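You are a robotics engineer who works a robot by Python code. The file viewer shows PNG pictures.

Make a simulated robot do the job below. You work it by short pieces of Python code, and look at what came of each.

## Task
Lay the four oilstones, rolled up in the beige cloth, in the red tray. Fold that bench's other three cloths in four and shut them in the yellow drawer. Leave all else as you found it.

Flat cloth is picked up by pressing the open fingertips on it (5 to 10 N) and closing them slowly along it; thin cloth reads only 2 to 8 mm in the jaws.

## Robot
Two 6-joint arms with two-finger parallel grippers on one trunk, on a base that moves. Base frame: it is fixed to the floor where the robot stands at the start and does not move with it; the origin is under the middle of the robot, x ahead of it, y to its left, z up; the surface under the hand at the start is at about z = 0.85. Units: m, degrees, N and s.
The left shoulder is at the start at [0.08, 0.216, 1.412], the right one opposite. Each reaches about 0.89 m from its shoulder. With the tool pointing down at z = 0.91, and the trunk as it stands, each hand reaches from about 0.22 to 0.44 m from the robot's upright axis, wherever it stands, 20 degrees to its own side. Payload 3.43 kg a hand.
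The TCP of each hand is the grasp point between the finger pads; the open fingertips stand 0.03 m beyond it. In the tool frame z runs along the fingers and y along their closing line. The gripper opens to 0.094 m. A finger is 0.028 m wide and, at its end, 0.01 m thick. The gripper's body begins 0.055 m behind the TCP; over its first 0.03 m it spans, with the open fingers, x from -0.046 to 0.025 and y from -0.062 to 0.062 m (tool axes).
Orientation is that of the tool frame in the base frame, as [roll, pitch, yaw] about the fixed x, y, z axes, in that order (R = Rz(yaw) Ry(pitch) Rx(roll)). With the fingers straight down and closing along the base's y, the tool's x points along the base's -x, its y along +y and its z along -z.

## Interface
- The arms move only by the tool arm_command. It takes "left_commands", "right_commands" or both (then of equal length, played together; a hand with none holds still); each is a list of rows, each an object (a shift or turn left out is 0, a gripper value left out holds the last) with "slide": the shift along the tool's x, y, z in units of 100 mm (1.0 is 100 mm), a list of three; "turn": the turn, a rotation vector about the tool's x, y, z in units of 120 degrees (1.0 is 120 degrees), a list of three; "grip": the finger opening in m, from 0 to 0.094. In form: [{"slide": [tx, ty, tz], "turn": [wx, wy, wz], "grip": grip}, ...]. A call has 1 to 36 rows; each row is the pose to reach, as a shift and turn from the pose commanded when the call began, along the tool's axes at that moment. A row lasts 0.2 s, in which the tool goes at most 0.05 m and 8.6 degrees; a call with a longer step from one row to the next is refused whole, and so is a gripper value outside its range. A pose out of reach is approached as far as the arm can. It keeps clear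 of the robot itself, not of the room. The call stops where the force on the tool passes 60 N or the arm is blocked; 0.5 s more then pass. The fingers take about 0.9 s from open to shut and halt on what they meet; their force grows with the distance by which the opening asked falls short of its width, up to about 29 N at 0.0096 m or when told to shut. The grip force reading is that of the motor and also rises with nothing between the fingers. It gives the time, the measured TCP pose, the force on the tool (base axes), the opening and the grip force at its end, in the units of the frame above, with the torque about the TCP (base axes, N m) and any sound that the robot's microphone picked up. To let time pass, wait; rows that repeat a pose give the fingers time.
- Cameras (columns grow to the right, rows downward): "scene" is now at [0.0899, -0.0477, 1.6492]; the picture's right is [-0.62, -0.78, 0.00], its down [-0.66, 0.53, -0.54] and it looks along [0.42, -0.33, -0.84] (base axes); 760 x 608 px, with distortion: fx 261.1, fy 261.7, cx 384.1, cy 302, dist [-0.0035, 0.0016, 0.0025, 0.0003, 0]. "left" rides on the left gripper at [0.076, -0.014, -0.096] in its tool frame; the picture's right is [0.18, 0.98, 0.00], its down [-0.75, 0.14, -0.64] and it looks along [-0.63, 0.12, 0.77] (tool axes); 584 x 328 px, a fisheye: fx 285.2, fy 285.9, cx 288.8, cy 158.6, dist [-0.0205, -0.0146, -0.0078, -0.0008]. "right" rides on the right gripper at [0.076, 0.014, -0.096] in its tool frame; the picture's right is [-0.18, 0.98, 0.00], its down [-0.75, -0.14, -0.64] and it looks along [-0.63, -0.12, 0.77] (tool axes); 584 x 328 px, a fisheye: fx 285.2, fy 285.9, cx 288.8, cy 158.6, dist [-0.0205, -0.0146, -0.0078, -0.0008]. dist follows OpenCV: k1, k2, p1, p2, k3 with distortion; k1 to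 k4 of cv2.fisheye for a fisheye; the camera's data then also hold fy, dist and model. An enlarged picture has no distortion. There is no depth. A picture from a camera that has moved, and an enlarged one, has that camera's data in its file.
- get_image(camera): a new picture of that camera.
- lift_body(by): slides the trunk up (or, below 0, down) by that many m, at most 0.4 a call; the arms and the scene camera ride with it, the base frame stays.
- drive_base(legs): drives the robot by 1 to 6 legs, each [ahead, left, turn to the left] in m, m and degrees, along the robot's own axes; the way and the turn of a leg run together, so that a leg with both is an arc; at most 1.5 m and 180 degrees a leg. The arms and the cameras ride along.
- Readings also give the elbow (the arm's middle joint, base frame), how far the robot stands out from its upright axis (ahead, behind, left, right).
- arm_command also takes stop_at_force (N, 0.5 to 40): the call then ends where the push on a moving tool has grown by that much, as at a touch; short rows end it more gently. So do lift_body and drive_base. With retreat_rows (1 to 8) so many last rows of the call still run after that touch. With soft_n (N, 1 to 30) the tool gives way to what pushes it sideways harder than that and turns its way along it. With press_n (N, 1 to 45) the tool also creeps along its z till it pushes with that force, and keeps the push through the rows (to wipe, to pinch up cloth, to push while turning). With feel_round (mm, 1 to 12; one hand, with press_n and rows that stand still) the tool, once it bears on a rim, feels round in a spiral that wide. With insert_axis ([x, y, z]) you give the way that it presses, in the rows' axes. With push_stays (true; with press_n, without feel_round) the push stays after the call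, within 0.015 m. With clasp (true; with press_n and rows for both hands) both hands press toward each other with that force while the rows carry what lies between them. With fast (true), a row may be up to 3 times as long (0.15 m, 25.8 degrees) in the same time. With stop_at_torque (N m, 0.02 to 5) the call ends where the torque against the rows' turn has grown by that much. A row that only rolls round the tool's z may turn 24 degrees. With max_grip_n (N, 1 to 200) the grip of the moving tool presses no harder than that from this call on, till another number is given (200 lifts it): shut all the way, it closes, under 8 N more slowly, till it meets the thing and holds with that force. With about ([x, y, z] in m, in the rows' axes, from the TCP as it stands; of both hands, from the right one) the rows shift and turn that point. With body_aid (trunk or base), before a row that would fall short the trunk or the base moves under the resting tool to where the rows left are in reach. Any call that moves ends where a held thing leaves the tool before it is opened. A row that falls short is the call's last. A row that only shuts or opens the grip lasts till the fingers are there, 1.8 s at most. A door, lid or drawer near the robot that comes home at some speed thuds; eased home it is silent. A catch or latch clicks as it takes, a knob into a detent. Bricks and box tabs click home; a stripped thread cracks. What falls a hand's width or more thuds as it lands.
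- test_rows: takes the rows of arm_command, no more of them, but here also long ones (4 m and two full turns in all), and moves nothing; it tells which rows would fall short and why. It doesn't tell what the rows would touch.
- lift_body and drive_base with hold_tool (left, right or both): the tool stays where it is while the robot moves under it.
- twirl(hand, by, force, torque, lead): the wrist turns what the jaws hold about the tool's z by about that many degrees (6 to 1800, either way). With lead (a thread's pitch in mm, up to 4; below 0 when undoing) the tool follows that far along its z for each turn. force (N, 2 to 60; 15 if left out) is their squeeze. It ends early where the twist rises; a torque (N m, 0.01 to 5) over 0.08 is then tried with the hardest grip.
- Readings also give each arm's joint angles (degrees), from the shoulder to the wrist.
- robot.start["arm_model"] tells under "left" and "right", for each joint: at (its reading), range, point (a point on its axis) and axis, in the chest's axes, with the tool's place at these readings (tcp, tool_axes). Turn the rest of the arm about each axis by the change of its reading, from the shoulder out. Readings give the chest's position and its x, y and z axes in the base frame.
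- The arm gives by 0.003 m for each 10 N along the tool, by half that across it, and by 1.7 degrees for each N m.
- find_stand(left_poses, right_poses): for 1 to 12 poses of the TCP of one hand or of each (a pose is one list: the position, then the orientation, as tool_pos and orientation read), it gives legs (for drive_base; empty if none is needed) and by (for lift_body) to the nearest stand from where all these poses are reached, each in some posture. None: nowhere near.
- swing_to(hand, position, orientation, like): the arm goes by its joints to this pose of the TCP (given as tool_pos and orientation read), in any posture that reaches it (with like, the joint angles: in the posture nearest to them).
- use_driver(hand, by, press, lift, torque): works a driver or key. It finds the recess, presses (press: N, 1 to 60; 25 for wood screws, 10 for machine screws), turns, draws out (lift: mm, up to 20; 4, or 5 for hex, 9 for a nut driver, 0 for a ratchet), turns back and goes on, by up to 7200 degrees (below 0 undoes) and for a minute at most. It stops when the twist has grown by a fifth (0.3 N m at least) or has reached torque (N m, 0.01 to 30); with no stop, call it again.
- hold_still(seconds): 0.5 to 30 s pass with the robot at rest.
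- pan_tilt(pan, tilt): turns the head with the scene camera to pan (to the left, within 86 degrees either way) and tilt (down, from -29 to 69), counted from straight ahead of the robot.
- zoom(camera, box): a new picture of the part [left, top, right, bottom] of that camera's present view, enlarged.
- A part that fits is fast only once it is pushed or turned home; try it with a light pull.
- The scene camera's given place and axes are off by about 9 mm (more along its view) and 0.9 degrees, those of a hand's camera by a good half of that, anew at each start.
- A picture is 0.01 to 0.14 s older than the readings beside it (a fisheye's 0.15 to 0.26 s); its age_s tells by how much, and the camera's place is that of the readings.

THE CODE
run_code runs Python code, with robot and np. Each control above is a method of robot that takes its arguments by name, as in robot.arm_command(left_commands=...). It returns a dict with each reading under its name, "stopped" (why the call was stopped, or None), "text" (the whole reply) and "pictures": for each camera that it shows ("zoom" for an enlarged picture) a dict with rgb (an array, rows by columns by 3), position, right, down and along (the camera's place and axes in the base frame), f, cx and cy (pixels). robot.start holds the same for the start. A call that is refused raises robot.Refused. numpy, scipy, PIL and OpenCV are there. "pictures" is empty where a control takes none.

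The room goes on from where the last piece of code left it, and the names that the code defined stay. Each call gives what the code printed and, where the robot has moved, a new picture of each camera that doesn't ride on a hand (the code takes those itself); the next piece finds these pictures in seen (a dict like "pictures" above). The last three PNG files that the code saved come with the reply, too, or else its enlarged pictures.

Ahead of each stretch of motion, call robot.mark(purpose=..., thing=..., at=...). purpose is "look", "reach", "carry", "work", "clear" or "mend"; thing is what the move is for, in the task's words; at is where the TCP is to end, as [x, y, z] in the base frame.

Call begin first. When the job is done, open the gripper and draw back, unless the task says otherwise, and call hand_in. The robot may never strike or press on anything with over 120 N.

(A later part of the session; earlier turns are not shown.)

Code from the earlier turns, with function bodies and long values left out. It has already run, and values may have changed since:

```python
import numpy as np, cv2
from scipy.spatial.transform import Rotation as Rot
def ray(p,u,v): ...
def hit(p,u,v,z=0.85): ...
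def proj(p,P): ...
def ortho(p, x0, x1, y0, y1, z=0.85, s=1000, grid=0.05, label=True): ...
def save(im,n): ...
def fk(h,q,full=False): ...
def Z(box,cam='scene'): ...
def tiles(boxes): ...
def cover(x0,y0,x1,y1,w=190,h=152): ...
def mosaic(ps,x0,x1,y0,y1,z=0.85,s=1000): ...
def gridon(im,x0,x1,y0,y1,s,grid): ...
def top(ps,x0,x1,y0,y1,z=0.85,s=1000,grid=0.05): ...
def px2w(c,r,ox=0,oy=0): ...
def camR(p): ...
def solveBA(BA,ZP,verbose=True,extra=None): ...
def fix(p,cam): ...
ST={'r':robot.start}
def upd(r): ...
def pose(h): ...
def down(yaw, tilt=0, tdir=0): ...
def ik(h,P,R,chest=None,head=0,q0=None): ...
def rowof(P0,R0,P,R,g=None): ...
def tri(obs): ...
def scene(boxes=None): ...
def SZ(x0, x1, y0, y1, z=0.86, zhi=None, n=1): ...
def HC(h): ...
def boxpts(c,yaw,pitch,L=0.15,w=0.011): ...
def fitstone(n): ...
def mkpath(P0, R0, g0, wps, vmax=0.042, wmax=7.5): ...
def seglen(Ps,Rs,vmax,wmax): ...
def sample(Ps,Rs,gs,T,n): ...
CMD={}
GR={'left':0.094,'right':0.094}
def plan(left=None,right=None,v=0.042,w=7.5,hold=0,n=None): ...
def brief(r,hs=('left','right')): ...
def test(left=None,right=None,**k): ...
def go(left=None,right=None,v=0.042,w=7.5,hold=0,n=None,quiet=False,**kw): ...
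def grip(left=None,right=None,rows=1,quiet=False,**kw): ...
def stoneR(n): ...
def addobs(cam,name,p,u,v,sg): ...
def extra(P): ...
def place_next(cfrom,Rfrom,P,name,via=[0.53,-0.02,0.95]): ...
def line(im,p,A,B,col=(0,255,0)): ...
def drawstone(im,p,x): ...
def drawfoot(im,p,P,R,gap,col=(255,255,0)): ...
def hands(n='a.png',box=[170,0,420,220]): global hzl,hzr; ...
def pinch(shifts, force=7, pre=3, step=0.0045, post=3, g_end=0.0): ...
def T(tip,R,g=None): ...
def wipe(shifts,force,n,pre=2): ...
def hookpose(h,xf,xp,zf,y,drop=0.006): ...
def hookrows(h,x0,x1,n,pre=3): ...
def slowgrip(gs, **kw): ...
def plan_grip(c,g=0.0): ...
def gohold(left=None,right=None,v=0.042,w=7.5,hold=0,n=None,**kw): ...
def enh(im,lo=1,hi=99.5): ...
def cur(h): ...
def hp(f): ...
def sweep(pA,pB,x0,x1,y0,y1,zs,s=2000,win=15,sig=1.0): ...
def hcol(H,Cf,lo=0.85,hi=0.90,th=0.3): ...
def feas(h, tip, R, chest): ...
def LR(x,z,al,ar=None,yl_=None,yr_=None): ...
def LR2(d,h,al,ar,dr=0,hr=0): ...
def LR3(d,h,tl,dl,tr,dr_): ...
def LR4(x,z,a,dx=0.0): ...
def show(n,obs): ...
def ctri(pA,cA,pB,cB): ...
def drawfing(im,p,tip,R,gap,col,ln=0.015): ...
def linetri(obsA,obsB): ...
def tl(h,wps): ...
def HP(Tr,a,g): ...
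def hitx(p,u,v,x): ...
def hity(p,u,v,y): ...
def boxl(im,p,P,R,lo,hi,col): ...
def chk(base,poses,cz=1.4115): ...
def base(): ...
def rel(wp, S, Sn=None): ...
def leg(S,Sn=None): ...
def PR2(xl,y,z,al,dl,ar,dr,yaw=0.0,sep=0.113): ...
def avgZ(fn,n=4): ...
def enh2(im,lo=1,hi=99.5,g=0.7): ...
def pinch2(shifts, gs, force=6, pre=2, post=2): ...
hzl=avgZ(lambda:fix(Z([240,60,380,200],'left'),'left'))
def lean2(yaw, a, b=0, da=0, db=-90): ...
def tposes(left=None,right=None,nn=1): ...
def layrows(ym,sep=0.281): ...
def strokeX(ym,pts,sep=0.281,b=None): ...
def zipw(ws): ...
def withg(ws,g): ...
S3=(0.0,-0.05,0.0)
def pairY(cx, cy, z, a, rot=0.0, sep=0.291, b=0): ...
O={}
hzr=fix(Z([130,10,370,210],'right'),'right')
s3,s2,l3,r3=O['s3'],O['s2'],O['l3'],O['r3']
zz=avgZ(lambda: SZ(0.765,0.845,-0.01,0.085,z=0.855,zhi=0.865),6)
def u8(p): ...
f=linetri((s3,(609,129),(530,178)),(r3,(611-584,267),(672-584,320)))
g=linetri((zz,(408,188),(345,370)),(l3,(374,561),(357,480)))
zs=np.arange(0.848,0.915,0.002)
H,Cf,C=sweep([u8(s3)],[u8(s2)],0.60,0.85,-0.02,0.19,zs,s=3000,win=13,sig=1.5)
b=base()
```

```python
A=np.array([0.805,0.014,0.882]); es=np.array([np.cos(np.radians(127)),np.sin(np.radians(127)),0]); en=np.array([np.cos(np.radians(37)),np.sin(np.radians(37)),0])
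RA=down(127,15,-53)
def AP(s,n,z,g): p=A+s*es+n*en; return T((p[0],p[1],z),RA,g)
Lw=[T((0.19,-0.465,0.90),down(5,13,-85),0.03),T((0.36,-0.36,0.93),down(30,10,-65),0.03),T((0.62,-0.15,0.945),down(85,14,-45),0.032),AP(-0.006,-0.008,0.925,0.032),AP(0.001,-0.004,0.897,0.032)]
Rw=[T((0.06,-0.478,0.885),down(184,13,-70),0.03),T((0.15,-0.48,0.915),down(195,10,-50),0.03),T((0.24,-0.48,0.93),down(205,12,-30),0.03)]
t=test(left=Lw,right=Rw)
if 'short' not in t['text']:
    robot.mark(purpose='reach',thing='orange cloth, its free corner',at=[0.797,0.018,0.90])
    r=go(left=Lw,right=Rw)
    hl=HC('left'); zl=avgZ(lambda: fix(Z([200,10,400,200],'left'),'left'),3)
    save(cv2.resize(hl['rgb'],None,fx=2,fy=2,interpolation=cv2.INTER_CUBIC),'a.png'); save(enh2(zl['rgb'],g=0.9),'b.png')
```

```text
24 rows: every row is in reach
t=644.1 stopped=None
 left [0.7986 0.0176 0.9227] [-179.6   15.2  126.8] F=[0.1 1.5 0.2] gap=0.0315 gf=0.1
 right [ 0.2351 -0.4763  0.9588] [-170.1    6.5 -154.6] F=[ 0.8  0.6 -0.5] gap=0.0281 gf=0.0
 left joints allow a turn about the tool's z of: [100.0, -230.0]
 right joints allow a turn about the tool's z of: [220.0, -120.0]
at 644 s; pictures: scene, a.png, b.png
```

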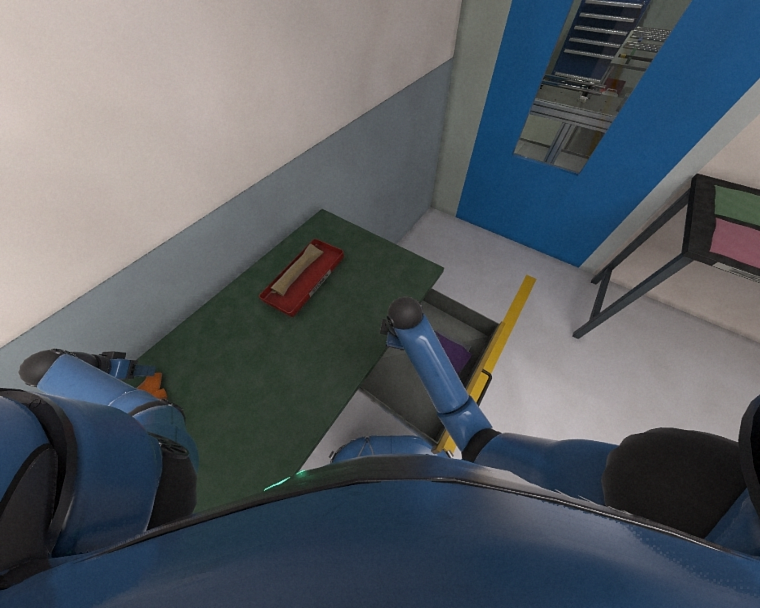

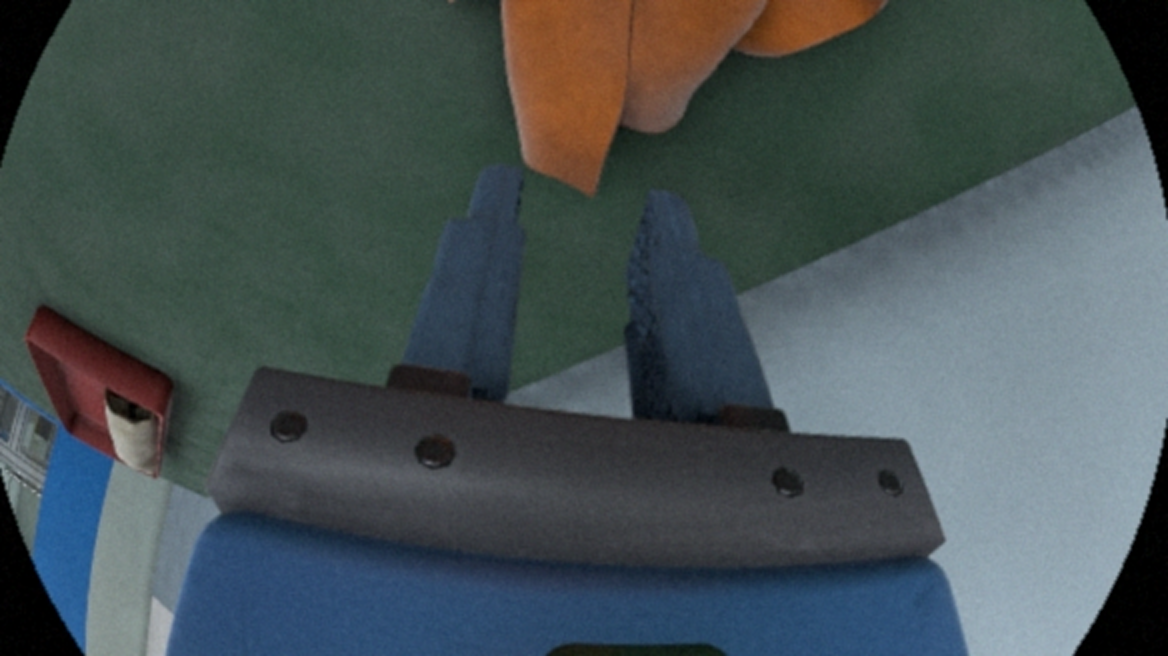

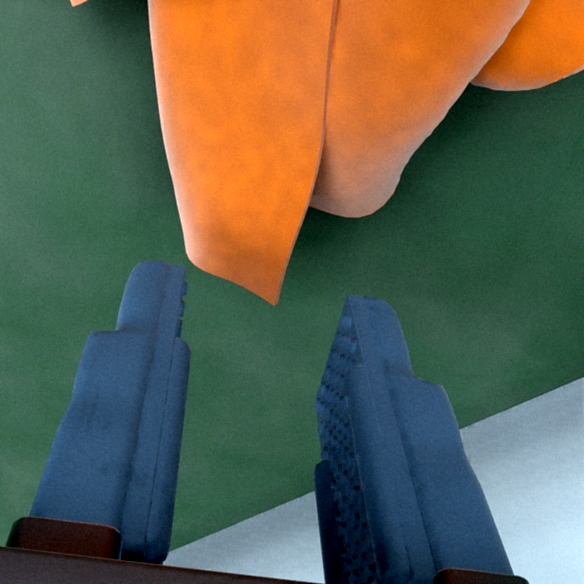

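```python
A2=show('A',[(zl,277,304),(s3,609,129),(r3,611-584,267),(l3,374,561)])
F2=show('F',[(zl,187,256),(s3,655,192),(r3,665-584,196)])
for z_ in (0.855,0.865,0.875):
    q=hit(zl,309,206,z_)-A2; q2=hit(zl,360,217,z_)-A2; print(z_,round(q@es,4),round(q@en,4),'|',round(q2@es,4),round(q2@en,4))
print('F s,n',(F2-A2)@es,(F2-A2)@en, 'A shift',(A2-A)@es,(A2-A)@en)
P,R=pose('left'); tip=P+R.apply([0,0,0.03]); print(tip,(tip-A2)@es,(tip-A2)@en, CMD.get('left',[0])[0])
```

```text
A [0.8072 0.0134 0.8797] [0.9, 2.1, 1.9, 0.3]
F [ 0.7937 -0.0049  0.8581] [9.4, 4.5, 3.0]
0.855 0.0089 0.0051 | 0.0085 0.0176
0.865 0.0158 0.0035 | 0.0155 0.0151
0.875 0.0228 0.0018 | 0.0225 0.0126
F s,n -0.0065445370903934735 -0.021737233936025693 A shift -0.0017693007166110922 0.0013798303861489406
[0.8031 0.0112 0.8938] 0.0006313000162910311 -0.004561455761809286 [0.7965 0.0186 0.926 ]
at 644 s; pictures: none, as the robot has not moved
```

```python
A=A2
r=go(left=[AP(0.0,-0.005,0.8655,0.0315)],v=0.015)
r=go(left=[AP(0.0,-0.010,0.8655,0.018),AP(0.0,-0.0175,0.8655,0.0)],n=4,hold=2)
zl=avgZ(lambda: fix(Z([220,20,380,180],'left'),'left'),3); save(enh2(zl['rgb'],g=0.9),'b.png')
```

```text
t=645.3 stopped=None
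 left [0.7984 0.0167 0.8938] [179.9  15.2 127.1] F=[ 3.2  2.6 -0.5] gap=0.0315 gf=0.1
 left joints allow a turn about the tool's z of: [100.0, -230.0]
t=646.6 stopped=None
 left [0.7889 0.0088 0.8941] [179.8  15.2 127.1] F=[ 2.6  2.  -0.3] gap=0.0015 gf=29.2
 left joints allow a turn about the tool's z of: [100.0, -230.0]
at 647 s; pictures: scene, b.png
```

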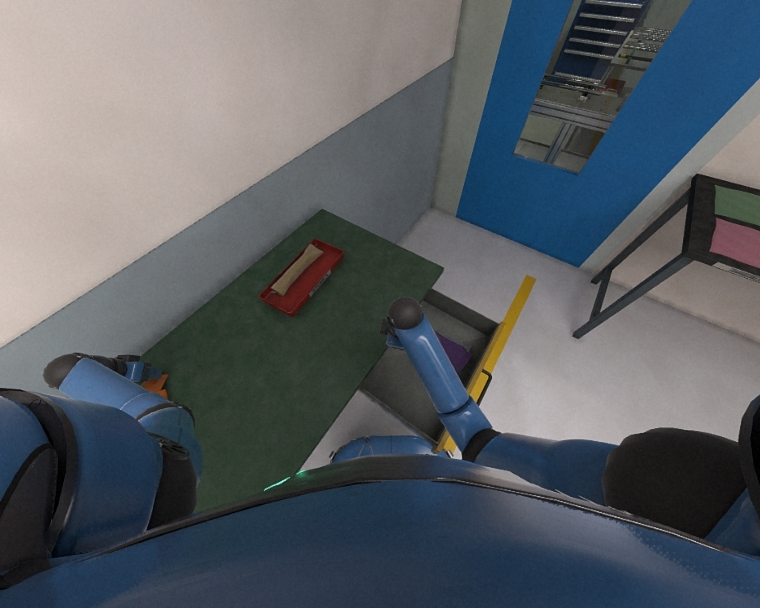

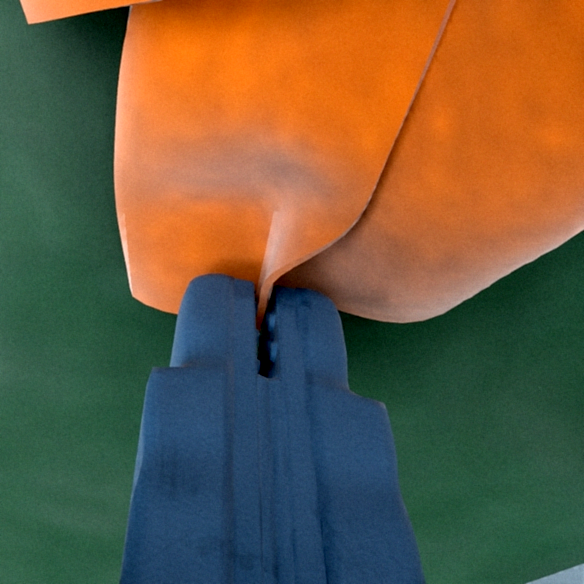

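```python
Lw=[T((0.797,-0.015,0.905),down(130,24,-50),0),T((0.793,-0.045,1.0),down(140,40,-40),0),T((0.785,-0.04,1.15),down(152,56,-28),0),T((0.78,-0.025,1.285),down(160,68,-20),0)]
hvR=T((0.50,-0.21,1.0),down(218,58,38),0.05); pR=rel(hvR,S3); print(pR[0])
P0,R0=cur('right')
Rw=[T((0.22,-0.51,0.945),down(197,20,-25),0.035),T((0.18,-0.57,0.975),down(183,36,-20),0.045),T((0.14,-0.62,0.995),down(170,50,-18),0.05),pR]
t=test(left=Lw,right=Rw,v=0.03)
chk(base(),[('left',Lw[-1])]); chk(S3,[('left',Lw[-1]),('right',hvR)])
```

```text
[ 0.1379 -0.6098  1.0159]
16 rows: every row is in reach
left [ 0.754 -0.015  1.296] [ 71.  26.   0. 128.  34. -91. -15.] 0.0 [ 0.411 -0.     1.104]
left [ 0.754 -0.015  1.296] [-13.  41.   0.  96.   7. -70.  -5.] 0.0 [0.34  0.105 1.164]
right [ 0.48  -0.226  1.016] [ 14. -12.   0. 122.  45. -72. -51.] 0.0 [ 0.042 -0.256  1.05 ]
at 647 s; pictures: scene
```

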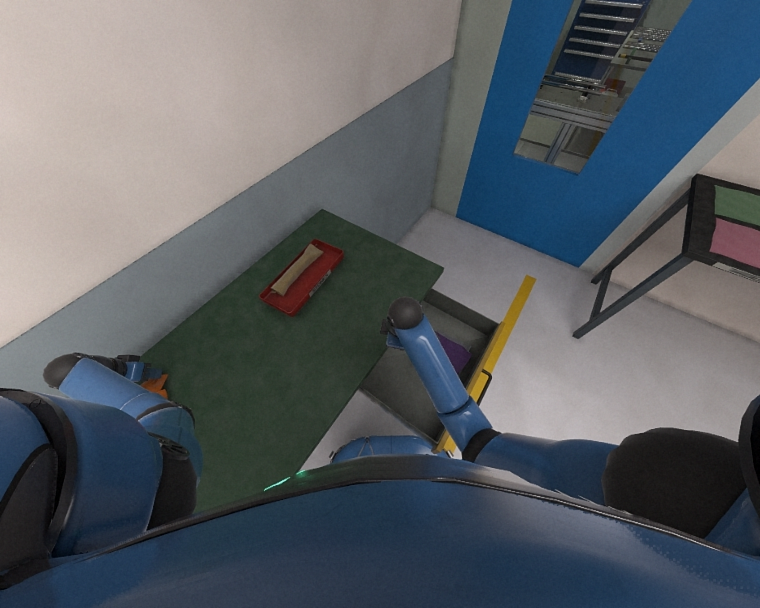

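```python
robot.mark(purpose='work',thing='orange cloth, lift by a corner to open it',at=[0.754,-0.015,1.296])
r=go(left=Lw,right=Rw,v=0.03)
if not r['stopped'] and r['left_finger_gap']>0.001:
    r=upd(robot.drive_base(legs=[leg(S3)],hold_tool='left')); CMD.clear(); brief(r); print(base())
    z=avgZ(lambda: SZ(0.66,0.88,-0.2,0.16,z=0.85,zhi=1.32),2); save(enh2(z['rgb'],g=0.9),'a.png')
    hr=HC('right'); save(cv2.resize(hr['rgb'],None,fx=2,fy=2,interpolation=cv2.INTER_CUBIC),'b.png')
```

```text
t=650.2 stopped=None
 left [ 0.7537 -0.0166  1.2964] [180.   68.1 160.3] F=[0.  2.8 0.3] gap=0.0015 gf=29.2
 right [ 0.1379 -0.6092  1.0161] [-179.9   57.9  163.8] F=[-1.1  1.6  0.3] gap=0.0502 gf=0.1
 left joints allow a turn about the tool's z of: [150.0, -180.0]
 right joints allow a turn about the tool's z of: [220.0, -120.0]
t=658.6 stopped=None
 left [ 0.7558 -0.0259  1.2958] [179.6  68.2 159.1] F=[-1.4  0.2  0.6] gap=0.0015 gf=29.4
 right [ 0.4786 -0.228   1.0158] [-179.8   57.8 -142.5] F=[-1.5 -1.   0. ] gap=0.0502 gf=0.1
(-0.0019, -0.0481, -1.2)
at 660 s; pictures: scene, a.png, b.png
```

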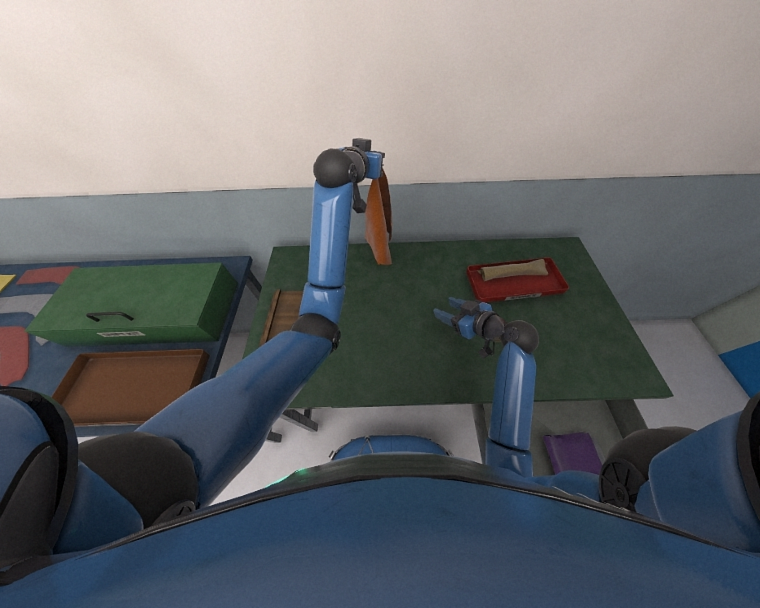

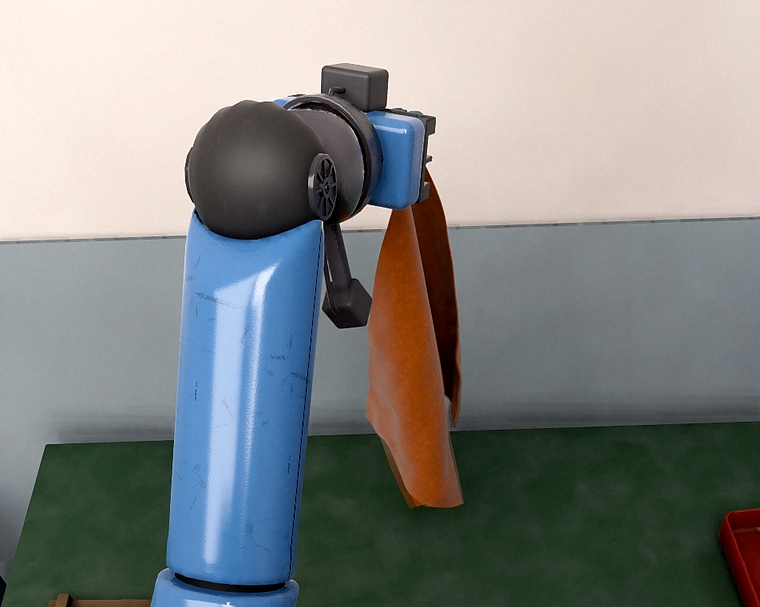

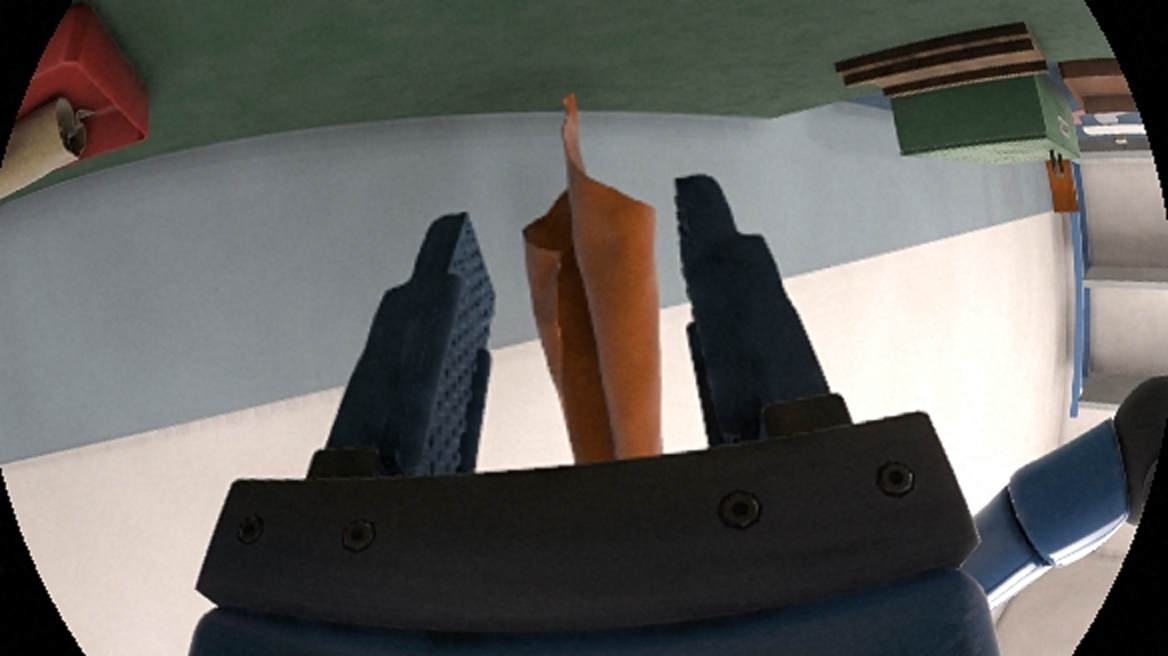

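```python
zs_=avgZ(lambda: SZ(0.72,0.84,-0.10,0.04,z=0.86,zhi=1.10),5); save(enh2(zs_['rgb'],g=0.7),'a.png')
zr=avgZ(lambda: fix(Z([220,35,370,185],'right'),'right'),6); save(enh2(zr['rgb'],g=0.6)[::-1,::-1].copy(),'b.png')
zl=avgZ(lambda: fix(Z([200,0,400,130],'left'),'left'),3); save(enh2(zl['rgb'],g=0.7)[::-1,::-1].copy(),'c.png')
```

```text
at 660 s; pictures: a.png, b.png, c.png
```

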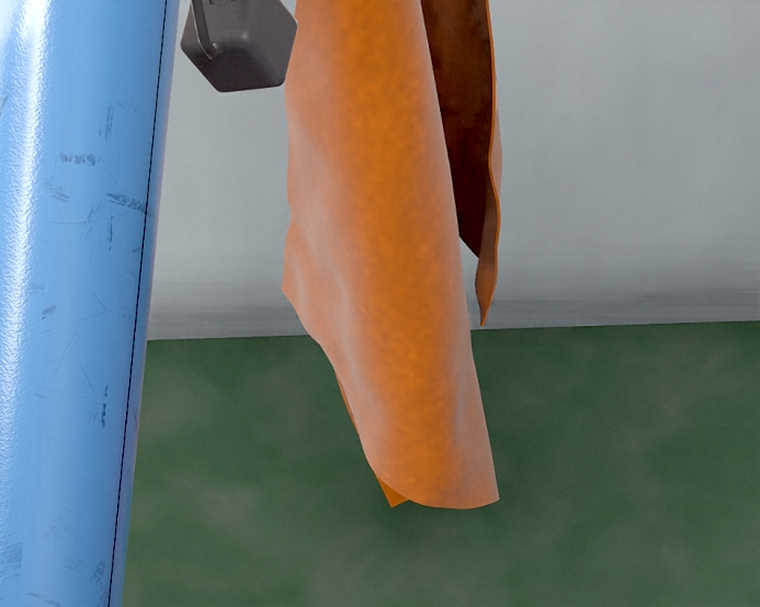

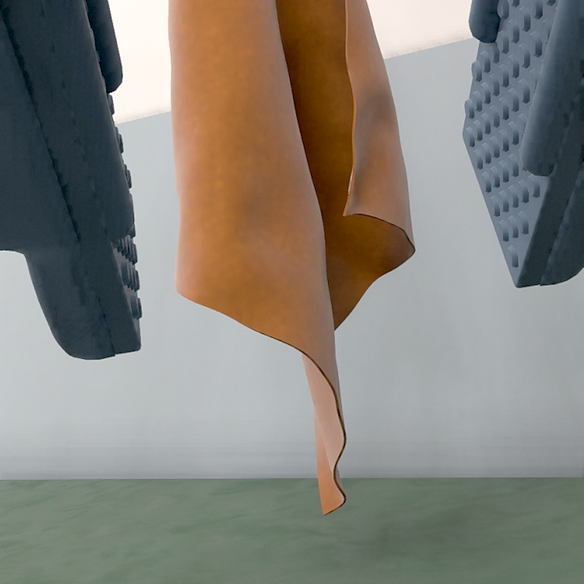

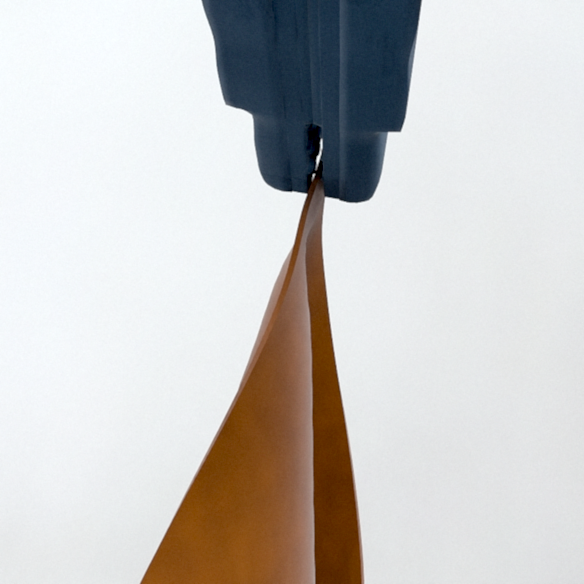

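```python
fl=lambda u,v:(583-u,583-v)
D=show('D',[(zs_,483,326),(zr,*fl(343,215))])
B=show('B',[(zs_,281,290),(zr,*fl(177,293))])
C=show('C',[(zs_,392,507),(zr,*fl(323,515))])
# cut edges as curves
def curve(pA,cA,pB,cB):
    cB=np.array(cB,float); seg=np.vstack([np.linspace(cB[i],cB[i+1],40) for i in range(len(cB)-1)]); out=[]
    for u,v in cA:
        best=min((sum(tri([(pA,u,v),(pB,a,b_)])[1]),i) for i,(a,b_) in enumerate(seg))
        P,e=tri([(pA,u,v),(pB,*seg[best[1]])]); out.append(P); print(np.round(P,4),e)
    return np.array(out)
print('edge A-D'); eAD=curve(zs_,[(488,305),(496,280),(498,215),(490,160),(495,90),(490,20)],zr,[fl(343,215),fl(351,185),fl(355,160),fl(352,120),fl(353,90),fl(347,55),fl(346,0)])
print('edge D-C'); eDC=curve(zr,[fl(360,214),fl(385,221),fl(405,232),fl(414,250),fl(390,270),fl(368,288)],zs_,[(483,326),(477,300),(475,275),(478,258),(460,237)])
print('edge B-C'); eBC=curve(zs_,[(295,310),(315,340),(335,370),(360,440),(385,485),(440,506),(498,499)],zr,[fl(177,293),fl(230,317),fl(290,345),fl(320,368),fl(340,400),fl(346,440),fl(335,470),fl(344,500),fl(323,515)])
```

```text
D [ 0.7578 -0.0673  1.0031] [1.3, 1.1]
B [0.7799 0.0306 0.9871] [42.3, 36.9]
C [ 0.7728 -0.0239  0.8701] [1.6, 1.6]
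edge A-D
[ 0.7609 -0.0699  1.0125] [0.1, 0.0]
[ 0.7633 -0.0733  1.0241] [0.1, 0.0]
[ 0.7695 -0.0742  1.0536] [0.0, 0.1]
[ 0.7765 -0.0712  1.0759] [0.1, 0.2]
[ 0.7841 -0.0724  1.1029] [3.2, 2.4]
[ 0.8086 -0.0659  1.1116] [20.7, 15.8]
edge D-C
[ 0.775  -0.0657  1.0022] [0.1, 0.1]
[ 0.7974 -0.066   0.9973] [0.1, 0.0]
[ 0.8128 -0.0676  0.9904] [0.4, 0.3]
[ 0.8199 -0.0674  0.9811] [0.1, 0.0]
[ 0.7901 -0.0683  0.9747] [0.1, 0.0]
[ 0.7846 -0.0643  0.9712] [12.9, 13.6]
edge B-C
[0.8532 0.0191 0.9231] [0.0, 0.1]
[0.8177 0.0083 0.9383] [0.1, 0.0]
[ 0.7894 -0.0016  0.9476] [0.0, 0.1]
[ 0.81   -0.0096  0.8778] [0.0, 0.1]
[ 0.69   -0.0244  0.9821] [0.1, 0.0]
[ 0.6848 -0.047   0.9738] [0.1, 0.0]
[ 0.712  -0.0724  0.9453] [0.1, 0.0]
at 660 s; pictures: none, as the robot has not moved
```

```python
def silline(p,a,b,z):
    n=np.cross(ray(p,*a),ray(p,*b)); n/=np.linalg.norm(n); d=n@p['position']
    return [np.round([x,(d-n[0]*x-n[2]*z)/n[1]],4).tolist() for x in (0.66,0.70,0.74,0.78,0.82)]
for z_ in (1.01,1.04,0.97):
    print('z',z_)
    print(' scene right',silline(zs_,(452,190),(490,440),z_))
    print(' scene left ',silline(zs_,(290,100),(287,230),z_))
    print(' rcam right ',silline(zr,fl(295,110),fl(325,240),z_))
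    print(' rcam left  ',silline(zr,fl(172,100),fl(179,270),z_))
print(zr['position'])
```

```text
z 1.01
 scene right [[0.66, -0.0699], [0.7, -0.0669], [0.74, -0.0639], [0.78, -0.0609], [0.82, -0.0579]]
 scene left  [[0.66, 0.0162], [0.7, 0.016], [0.74, 0.0159], [0.78, 0.0157], [0.82, 0.0156]]
 rcam right  [[0.66, -0.1139], [0.7, -0.0894], [0.74, -0.065], [0.78, -0.0406], [0.82, -0.0162]]
 rcam left   [[0.66, -0.0541], [0.7, -0.0211], [0.74, 0.0119], [0.78, 0.0449], [0.82, 0.0779]]
z 1.04
 scene right [[0.66, -0.0668], [0.7, -0.0638], [0.74, -0.0607], [0.78, -0.0577], [0.82, -0.0547]]
 scene left  [[0.66, 0.0133], [0.7, 0.0131], [0.74, 0.013], [0.78, 0.0128], [0.82, 0.0127]]
 rcam right  [[0.66, -0.1112], [0.7, -0.0868], [0.74, -0.0624], [0.78, -0.0379], [0.82, -0.0135]]
 rcam left   [[0.66, -0.0577], [0.7, -0.0247], [0.74, 0.0083], [0.78, 0.0413], [0.82, 0.0743]]
z 0.97
 scene right [[0.66, -0.0742], [0.7, -0.0711], [0.74, -0.0681], [0.78, -0.0651], [0.82, -0.0621]]
 scene left  [[0.66, 0.02], [0.7, 0.0199], [0.74, 0.0198], [0.78, 0.0196], [0.82, 0.0195]]
 rcam right  [[0.66, -0.1174], [0.7, -0.093], [0.74, -0.0686], [0.78, -0.0442], [0.82, -0.0198]]
 rcam left   [[0.66, -0.0493], [0.7, -0.0163], [0.74, 0.0167], [0.78, 0.0497], [0.82, 0.0827]]
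[ 0.3725 -0.2902  1.0002]
at 660 s; pictures: none, as the robot has not moved
```

```python
RD=down(226,68,46); ed=np.array([np.cos(np.radians(46)),np.sin(np.radians(46)),0]); el=np.array([ed[1],-ed[0],0]); zD=RD.apply([0,0,1])
E=np.array([0.761,-0.0705,1.015])
def DP(d,l,g,dz=0): return T(E+d*zD+l*el+[0,0,dz],RD,g)
Rw=[T((0.62,-0.19,1.03),down(223,63,43),0.04),DP(-0.025,0.009,0.03)]
t=test(right=Rw+[DP(0.021,0.009,0.03)])
if 'short' not in t['text']:
    robot.mark(purpose='reach',thing='orange cloth, the neighbouring corner',at=list(DP(0.021,0.009,0.03)[0]))
    r=go(right=Rw)
    zr=avgZ(lambda: fix(Z([200,20,390,190],'right'),'right'),4); save(enh2(zr['rgb'],g=0.6)[::-1,::-1].copy(),'b.png')
    zs_=avgZ(lambda: SZ(0.70,0.82,-0.13,0.0,z=0.95,zhi=1.07),3); save(enh2(zs_['rgb'],g=0.7),'a.png')
```

```text
10 rows: every row is in reach
t=662.7 stopped=None
 right [ 0.7318 -0.1132  1.0367] [-179.6   68.1 -133.5] F=[-4.  -1.3 -0.1] gap=0.0312 gf=0.0
 right joints allow a turn about the tool's z of: [230.0, -110.0]
at 663 s; pictures: scene, b.png, a.png
```

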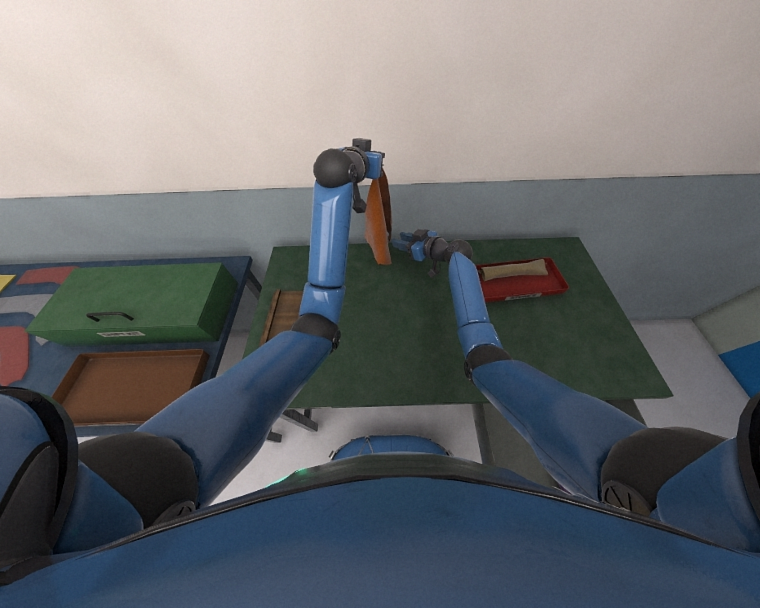

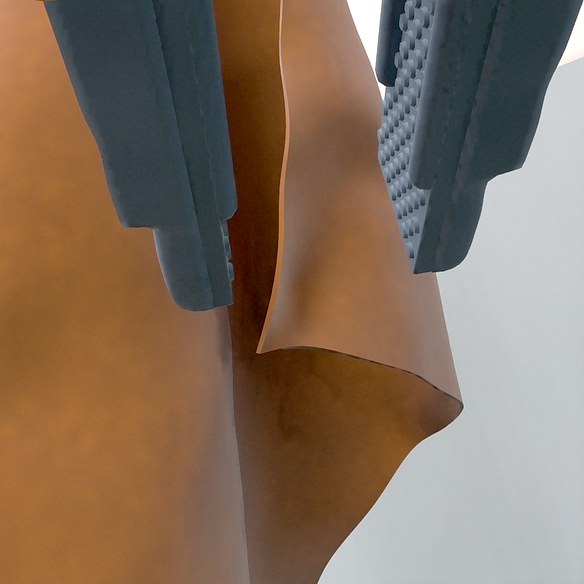

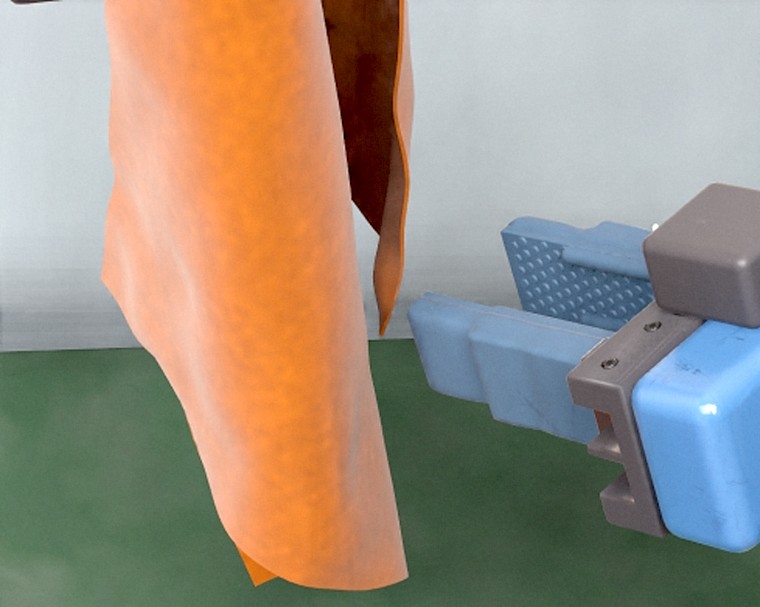

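```python
D=show('D',[(zs_,384,336),(zr,*fl(257,352))])
P,R=pose('right'); print('D in tool',np.round(R.inv().apply(D-P),4))
e1=curve(zr,[fl(268,315),fl(279,260),fl(287,180),fl(330,348),fl(400,368)],zs_,[(376,260),(376,300),(384,336),(393,312),(402,275),(407,200),(398,110)])
print(np.round(R.inv().apply(e1-P),4))
```

```text
D [ 0.7571 -0.0665  1.0037] [0.4, 0.5]
D in tool [0.0115 0.0142 0.0599]
[ 0.7639 -0.0645  1.0112] [0.0, 0.2]
[ 0.7623 -0.0718  1.0219] [0.1, 0.2]
[ 0.7674 -0.0733  1.04  ] [0.2, 0.1]
[ 0.7822 -0.065   1.0021] [0.1, 0.1]
[ 0.7966 -0.0736  0.9949] [0.4, 0.4]
[[ 0.0023  0.0107  0.0627]
 [-0.0053  0.0067  0.0528]
 [-0.023   0.002   0.0484]
 [ 0.0061 -0.0029  0.0776]
 [ 0.0114 -0.0192  0.0837]]
at 663 s; pictures: none, as the robot has not moved
```

```python
P,R=cur('right')
r=go(right=[(P+R.apply([0.001,0.004,0.018]),R,0.031),(P+R.apply([0.002,0.004,0.048]),R,0.031)],v=0.018)
r=grip(right=0.0)
zr=avgZ(lambda: fix(Z([200,20,390,190],'right'),'right'),3); save(enh2(zr['rgb'],g=0.6)[::-1,::-1].copy(),'b.png')
zs_=avgZ(lambda: SZ(0.70,0.82,-0.13,0.0,z=0.95,zhi=1.07),3); save(enh2(zs_['rgb'],g=0.7),'a.png')
```

```text
t=664.0 stopped=None
 right [ 0.7595 -0.0791  1.0165] [-179.7   68.1 -133.6] F=[-4.2 -2.6  0.4] gap=0.0312 gf=0.0
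 right joints allow a turn about the tool's z of: [240.0, -100.0]
t=669.4 stopped=None
 right [ 0.7592 -0.0789  1.0162] [-179.9   68.  -133.8] F=[-3.8 -0.8 -1.4] gap=0.0023 gf=6.0
 right joints allow a turn about the tool's z of: [240.0, -100.0]
at 669 s; pictures: scene, b.png, a.png
```

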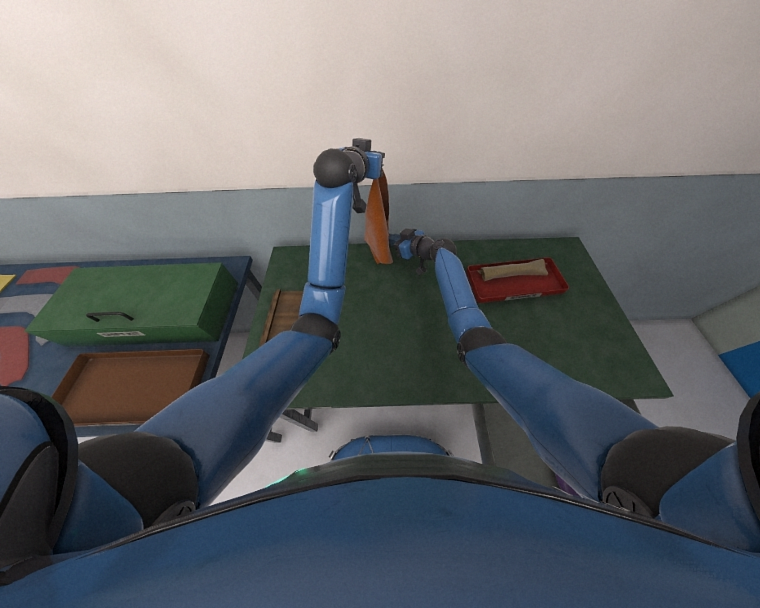

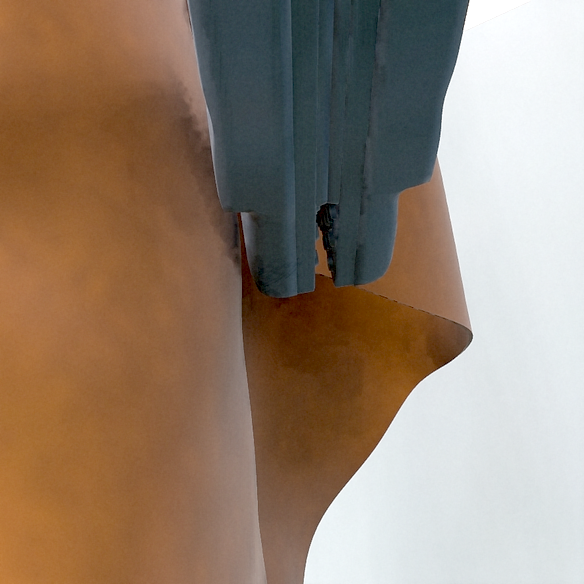

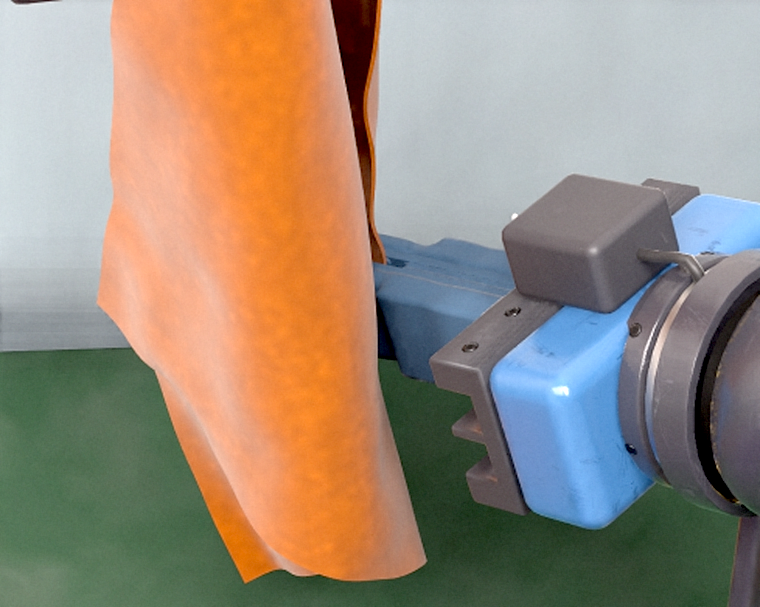

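```python
r=upd(robot.arm_command(right_commands=[{'slide':[0,0,0.01],'grip':0.008},{'slide':[0,0,0.04],'grip':0.008},{'slide':[0,0,0.06],'grip':0.008},{'slide':[0,0,0.062],'grip':0.0},{'slide':[0,0,0.064],'grip':0.0},{'slide':[0,0,0.066],'grip':0.0}])); CMD.pop('right',None); GR['right']=0.0; brief(r)
zr=avgZ(lambda: fix(Z([240,60,340,150],'right'),'right'),4); save(enh2(zr['rgb'],g=0.6)[::-1,::-1].copy(),'b.png')
zs_=avgZ(lambda: SZ(0.73,0.80,-0.10,-0.03,z=0.99,zhi=1.05),3); save(enh2(zs_['rgb'],g=0.7),'a.png')
```

```text
t=671.9 stopped=None
 left [ 0.7558 -0.0261  1.2958] [179.6  68.2 159. ] F=[-1.2  1.2  0.4] gap=0.0015 gf=29.4
 right [ 0.7636 -0.0744  1.0138] [-179.9   68.1 -133.8] F=[-2.4 -1.4  0.4] gap=0.0019 gf=16.1
 right joints allow a turn about the tool's z of: [240.0, -100.0]
at 672 s; pictures: scene, b.png, a.png
```

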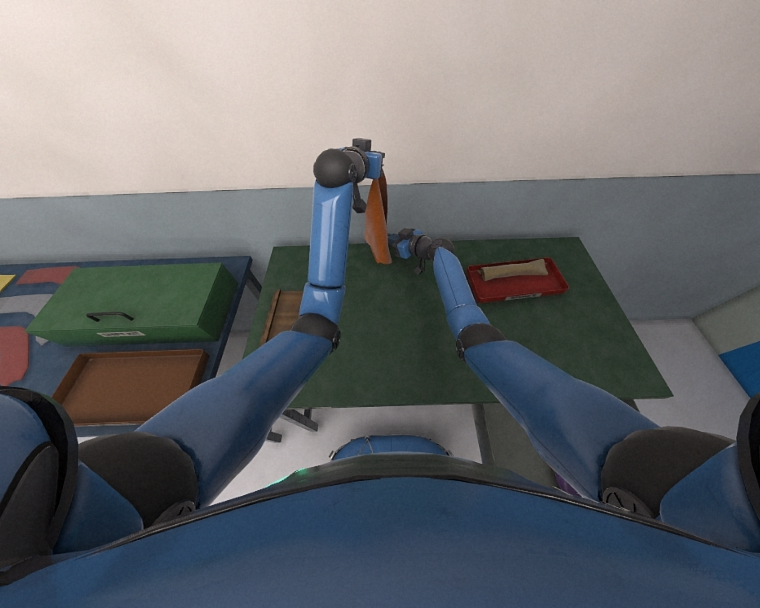

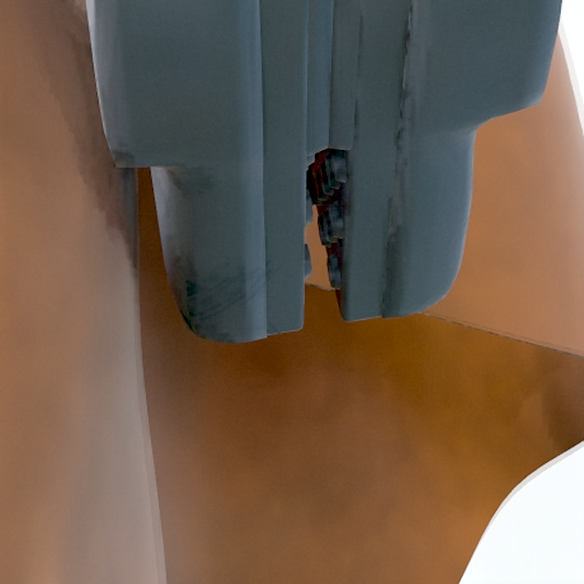

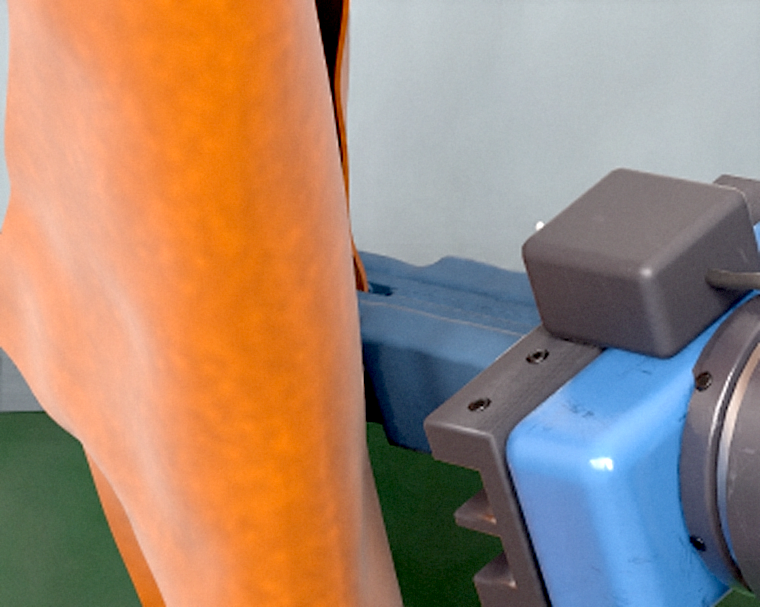

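```python
PL,RL=cur('left'); PR,RR=cur('right'); tL=PL+RL.apply([0,0,.03]); tR=PR+RR.apply([0,0,.03]); print(tL,tR,np.linalg.norm(tL-tR))
from scipy.spatial.transform import Slerp
def mix(Ra,Rb,f): return Ra*Rot.from_rotvec((Ra.inv()*Rb).as_rotvec()*f)
RLf=down(125,66,-55); RRf=lean2(270,52,10)
m0=(tL+tR)/2; m1=np.array([0.70,-0.01,1.19]); Lw=[];Rw=[]
for f in (0.15,0.35,0.55,0.78,1.0):
    th=np.radians(3.7+(90-3.7)*f); d=np.array([0,np.sin(th),np.cos(th)])*(0.276 if f<0.2 else 0.270)/2; m=m0+(m1-m0)*f
    Lw.append(T(m+d,mix(RL,RLf,f),0)); Rw.append(T(m-d,mix(RR,RRf,f),0))
t=test(left=Lw,right=Rw,v=0.03)
def ostroke(pts,cy=-0.01,sep=0.272):
    L=[];Rr=[]
    for x,z,(yl,al,dl),(ar,br,rot) in pts:
        L.append(T((x,cy+sep/2,z),down(yl,al,dl),0)); Rr.append(T((x,cy-sep/2,z),lean2(270+rot,ar,br,rot),0))
    return L,Rr
OS=[(0.685,1.158,(122,62,-55),(49,10,0)),(0.64,1.13,(115,58,-55),(46,9,0)),(0.55,1.05,(95,50,-55),(40,7,3)),(0.45,0.955,(68,42,-55),(33,3,7)),(0.375,0.885,(45,38,-57),(29,0,10)),(0.345,0.862,(33,38,-60),(29,0,10))]
L2,R2=ostroke(OS); tposes(Lw+L2,Rw+R2);
```

```text
[ 0.7819 -0.0359  1.2847] [ 0.7829 -0.0543  1.0026] 0.2826541386845949
13 rows: every row is in reach
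left hand would fall short: row 11 (row 11: the arm would meet the robot's body; short by 0.019 m and 6.0 degrees; the last pose is in reach with the trunk moved by -0.15 m; with body_aid the robot looks for a place from which the rows are in reach)
at 672 s; pictures: scene
```

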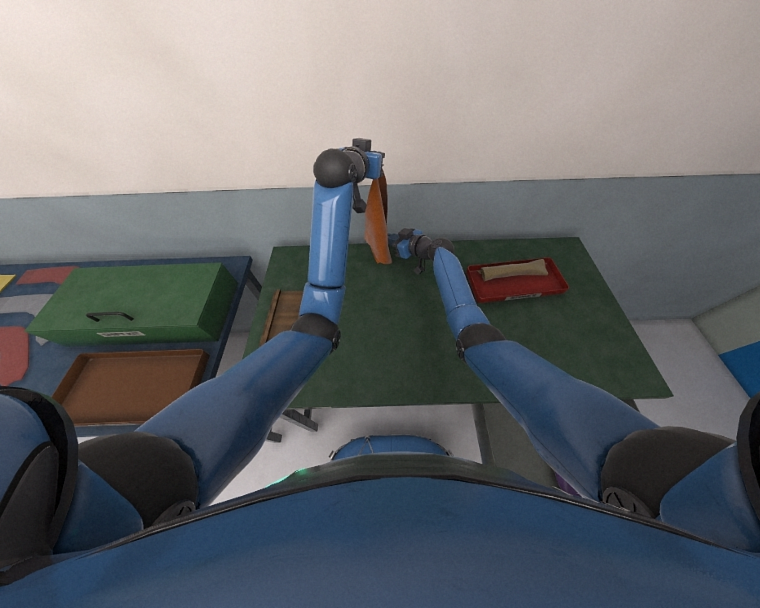

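```python
robot.mark(purpose='work',thing='orange cloth, spread by two corners',at=[0.68,-0.14,1.21])
r=go(left=Lw,right=Rw,v=0.03)
z=avgZ(lambda: SZ(0.62,0.8,-0.22,0.2,z=0.85,zhi=1.22),2); save(enh2(z['rgb'],g=0.9),'a.png')
hands('b.png',[170,0,420,220]); save(np.hstack([enh2(hzl['rgb']),enh2(hzr['rgb'])]),'b.png')
```

```text
t=675.5 stopped=None
 left [0.6839 0.1479 1.2023] [179.8  65.8 124.8] F=[-1.5  0.7 -0.4] gap=0.0015 gf=29.2
 right [ 0.6773 -0.14    1.2087] [-127.9   -6.1  -98.1] F=[-0.7  0.8 -0.4] gap=0.0019 gf=16.3
 left joints allow a turn about the tool's z of: [120.0, -220.0]
 right joints allow a turn about the tool's z of: [240.0, -90.0]
at 677 s; pictures: scene, a.png, b.png
```

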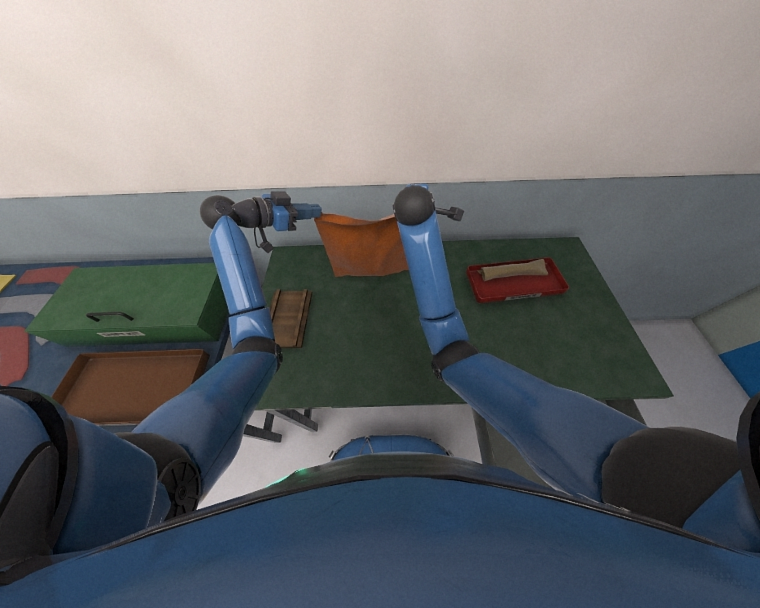

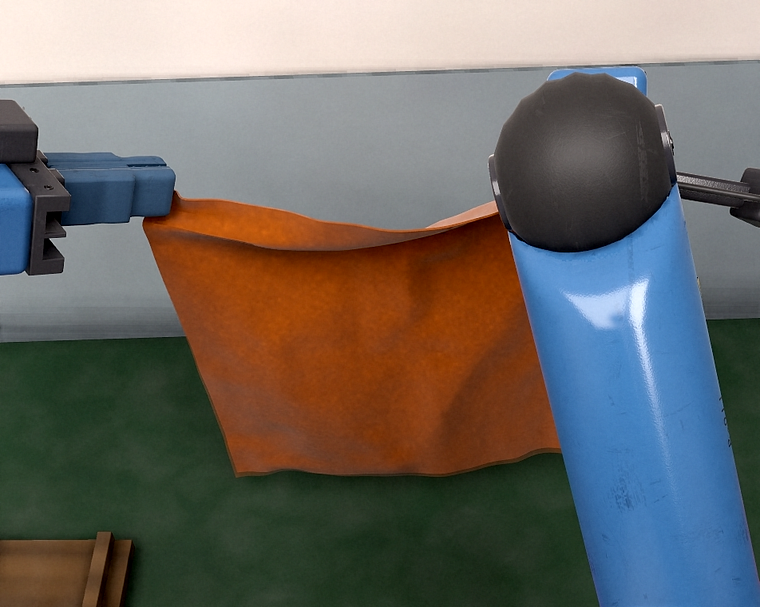

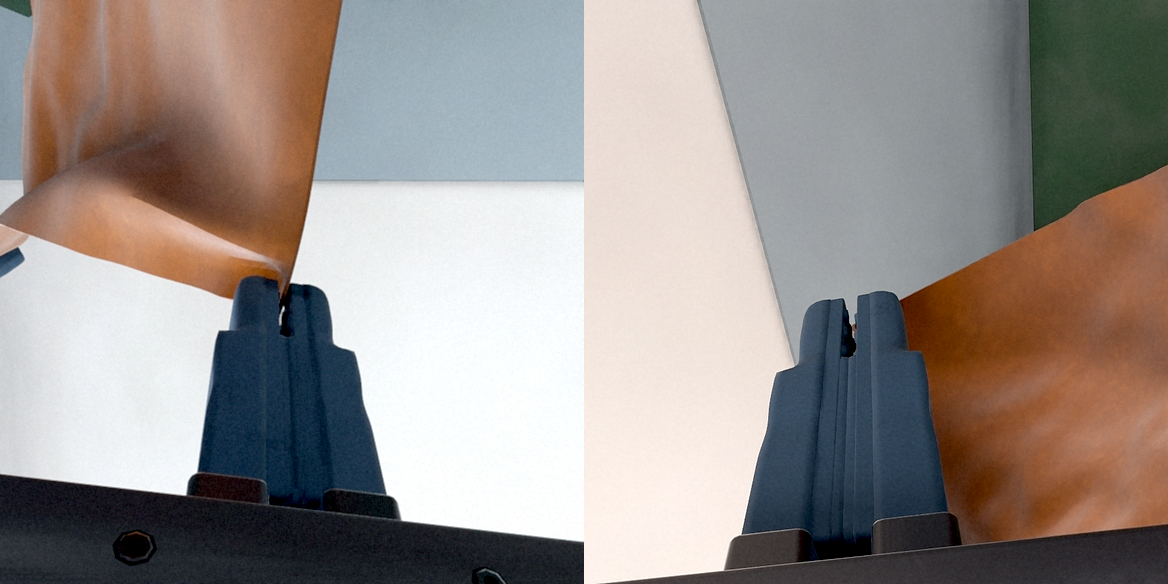

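```python
for uv in ((236,476),(400,475),(555,453),(330,221),(400,231)): print(np.round(hitx(z,*uv,0.705),3))
OS=[(0.69,1.162,(122,62,-55),(49,10,0)),(0.65,1.138,(116,58,-55),(46,9,0)),(0.56,1.055,(96,50,-55),(40,7,3)),(0.46,0.958,(70,40,-55),(33,3,7)),(0.385,0.886,(48,33,-57),(29,0,10)),(0.355,0.862,(35,30,-60),(29,0,10))]
L2,R2=ostroke(OS,sep=0.277); t=test(left=L2,right=R2,v=0.03)
```

```text
[0.705 0.135 0.892]
[ 0.705 -0.002  0.886]
[ 0.705 -0.13   0.909]
[0.705 0.028 1.152]
[ 0.705 -0.016  1.142]
18 rows: every row is in reach
at 677 s; pictures: scene
```

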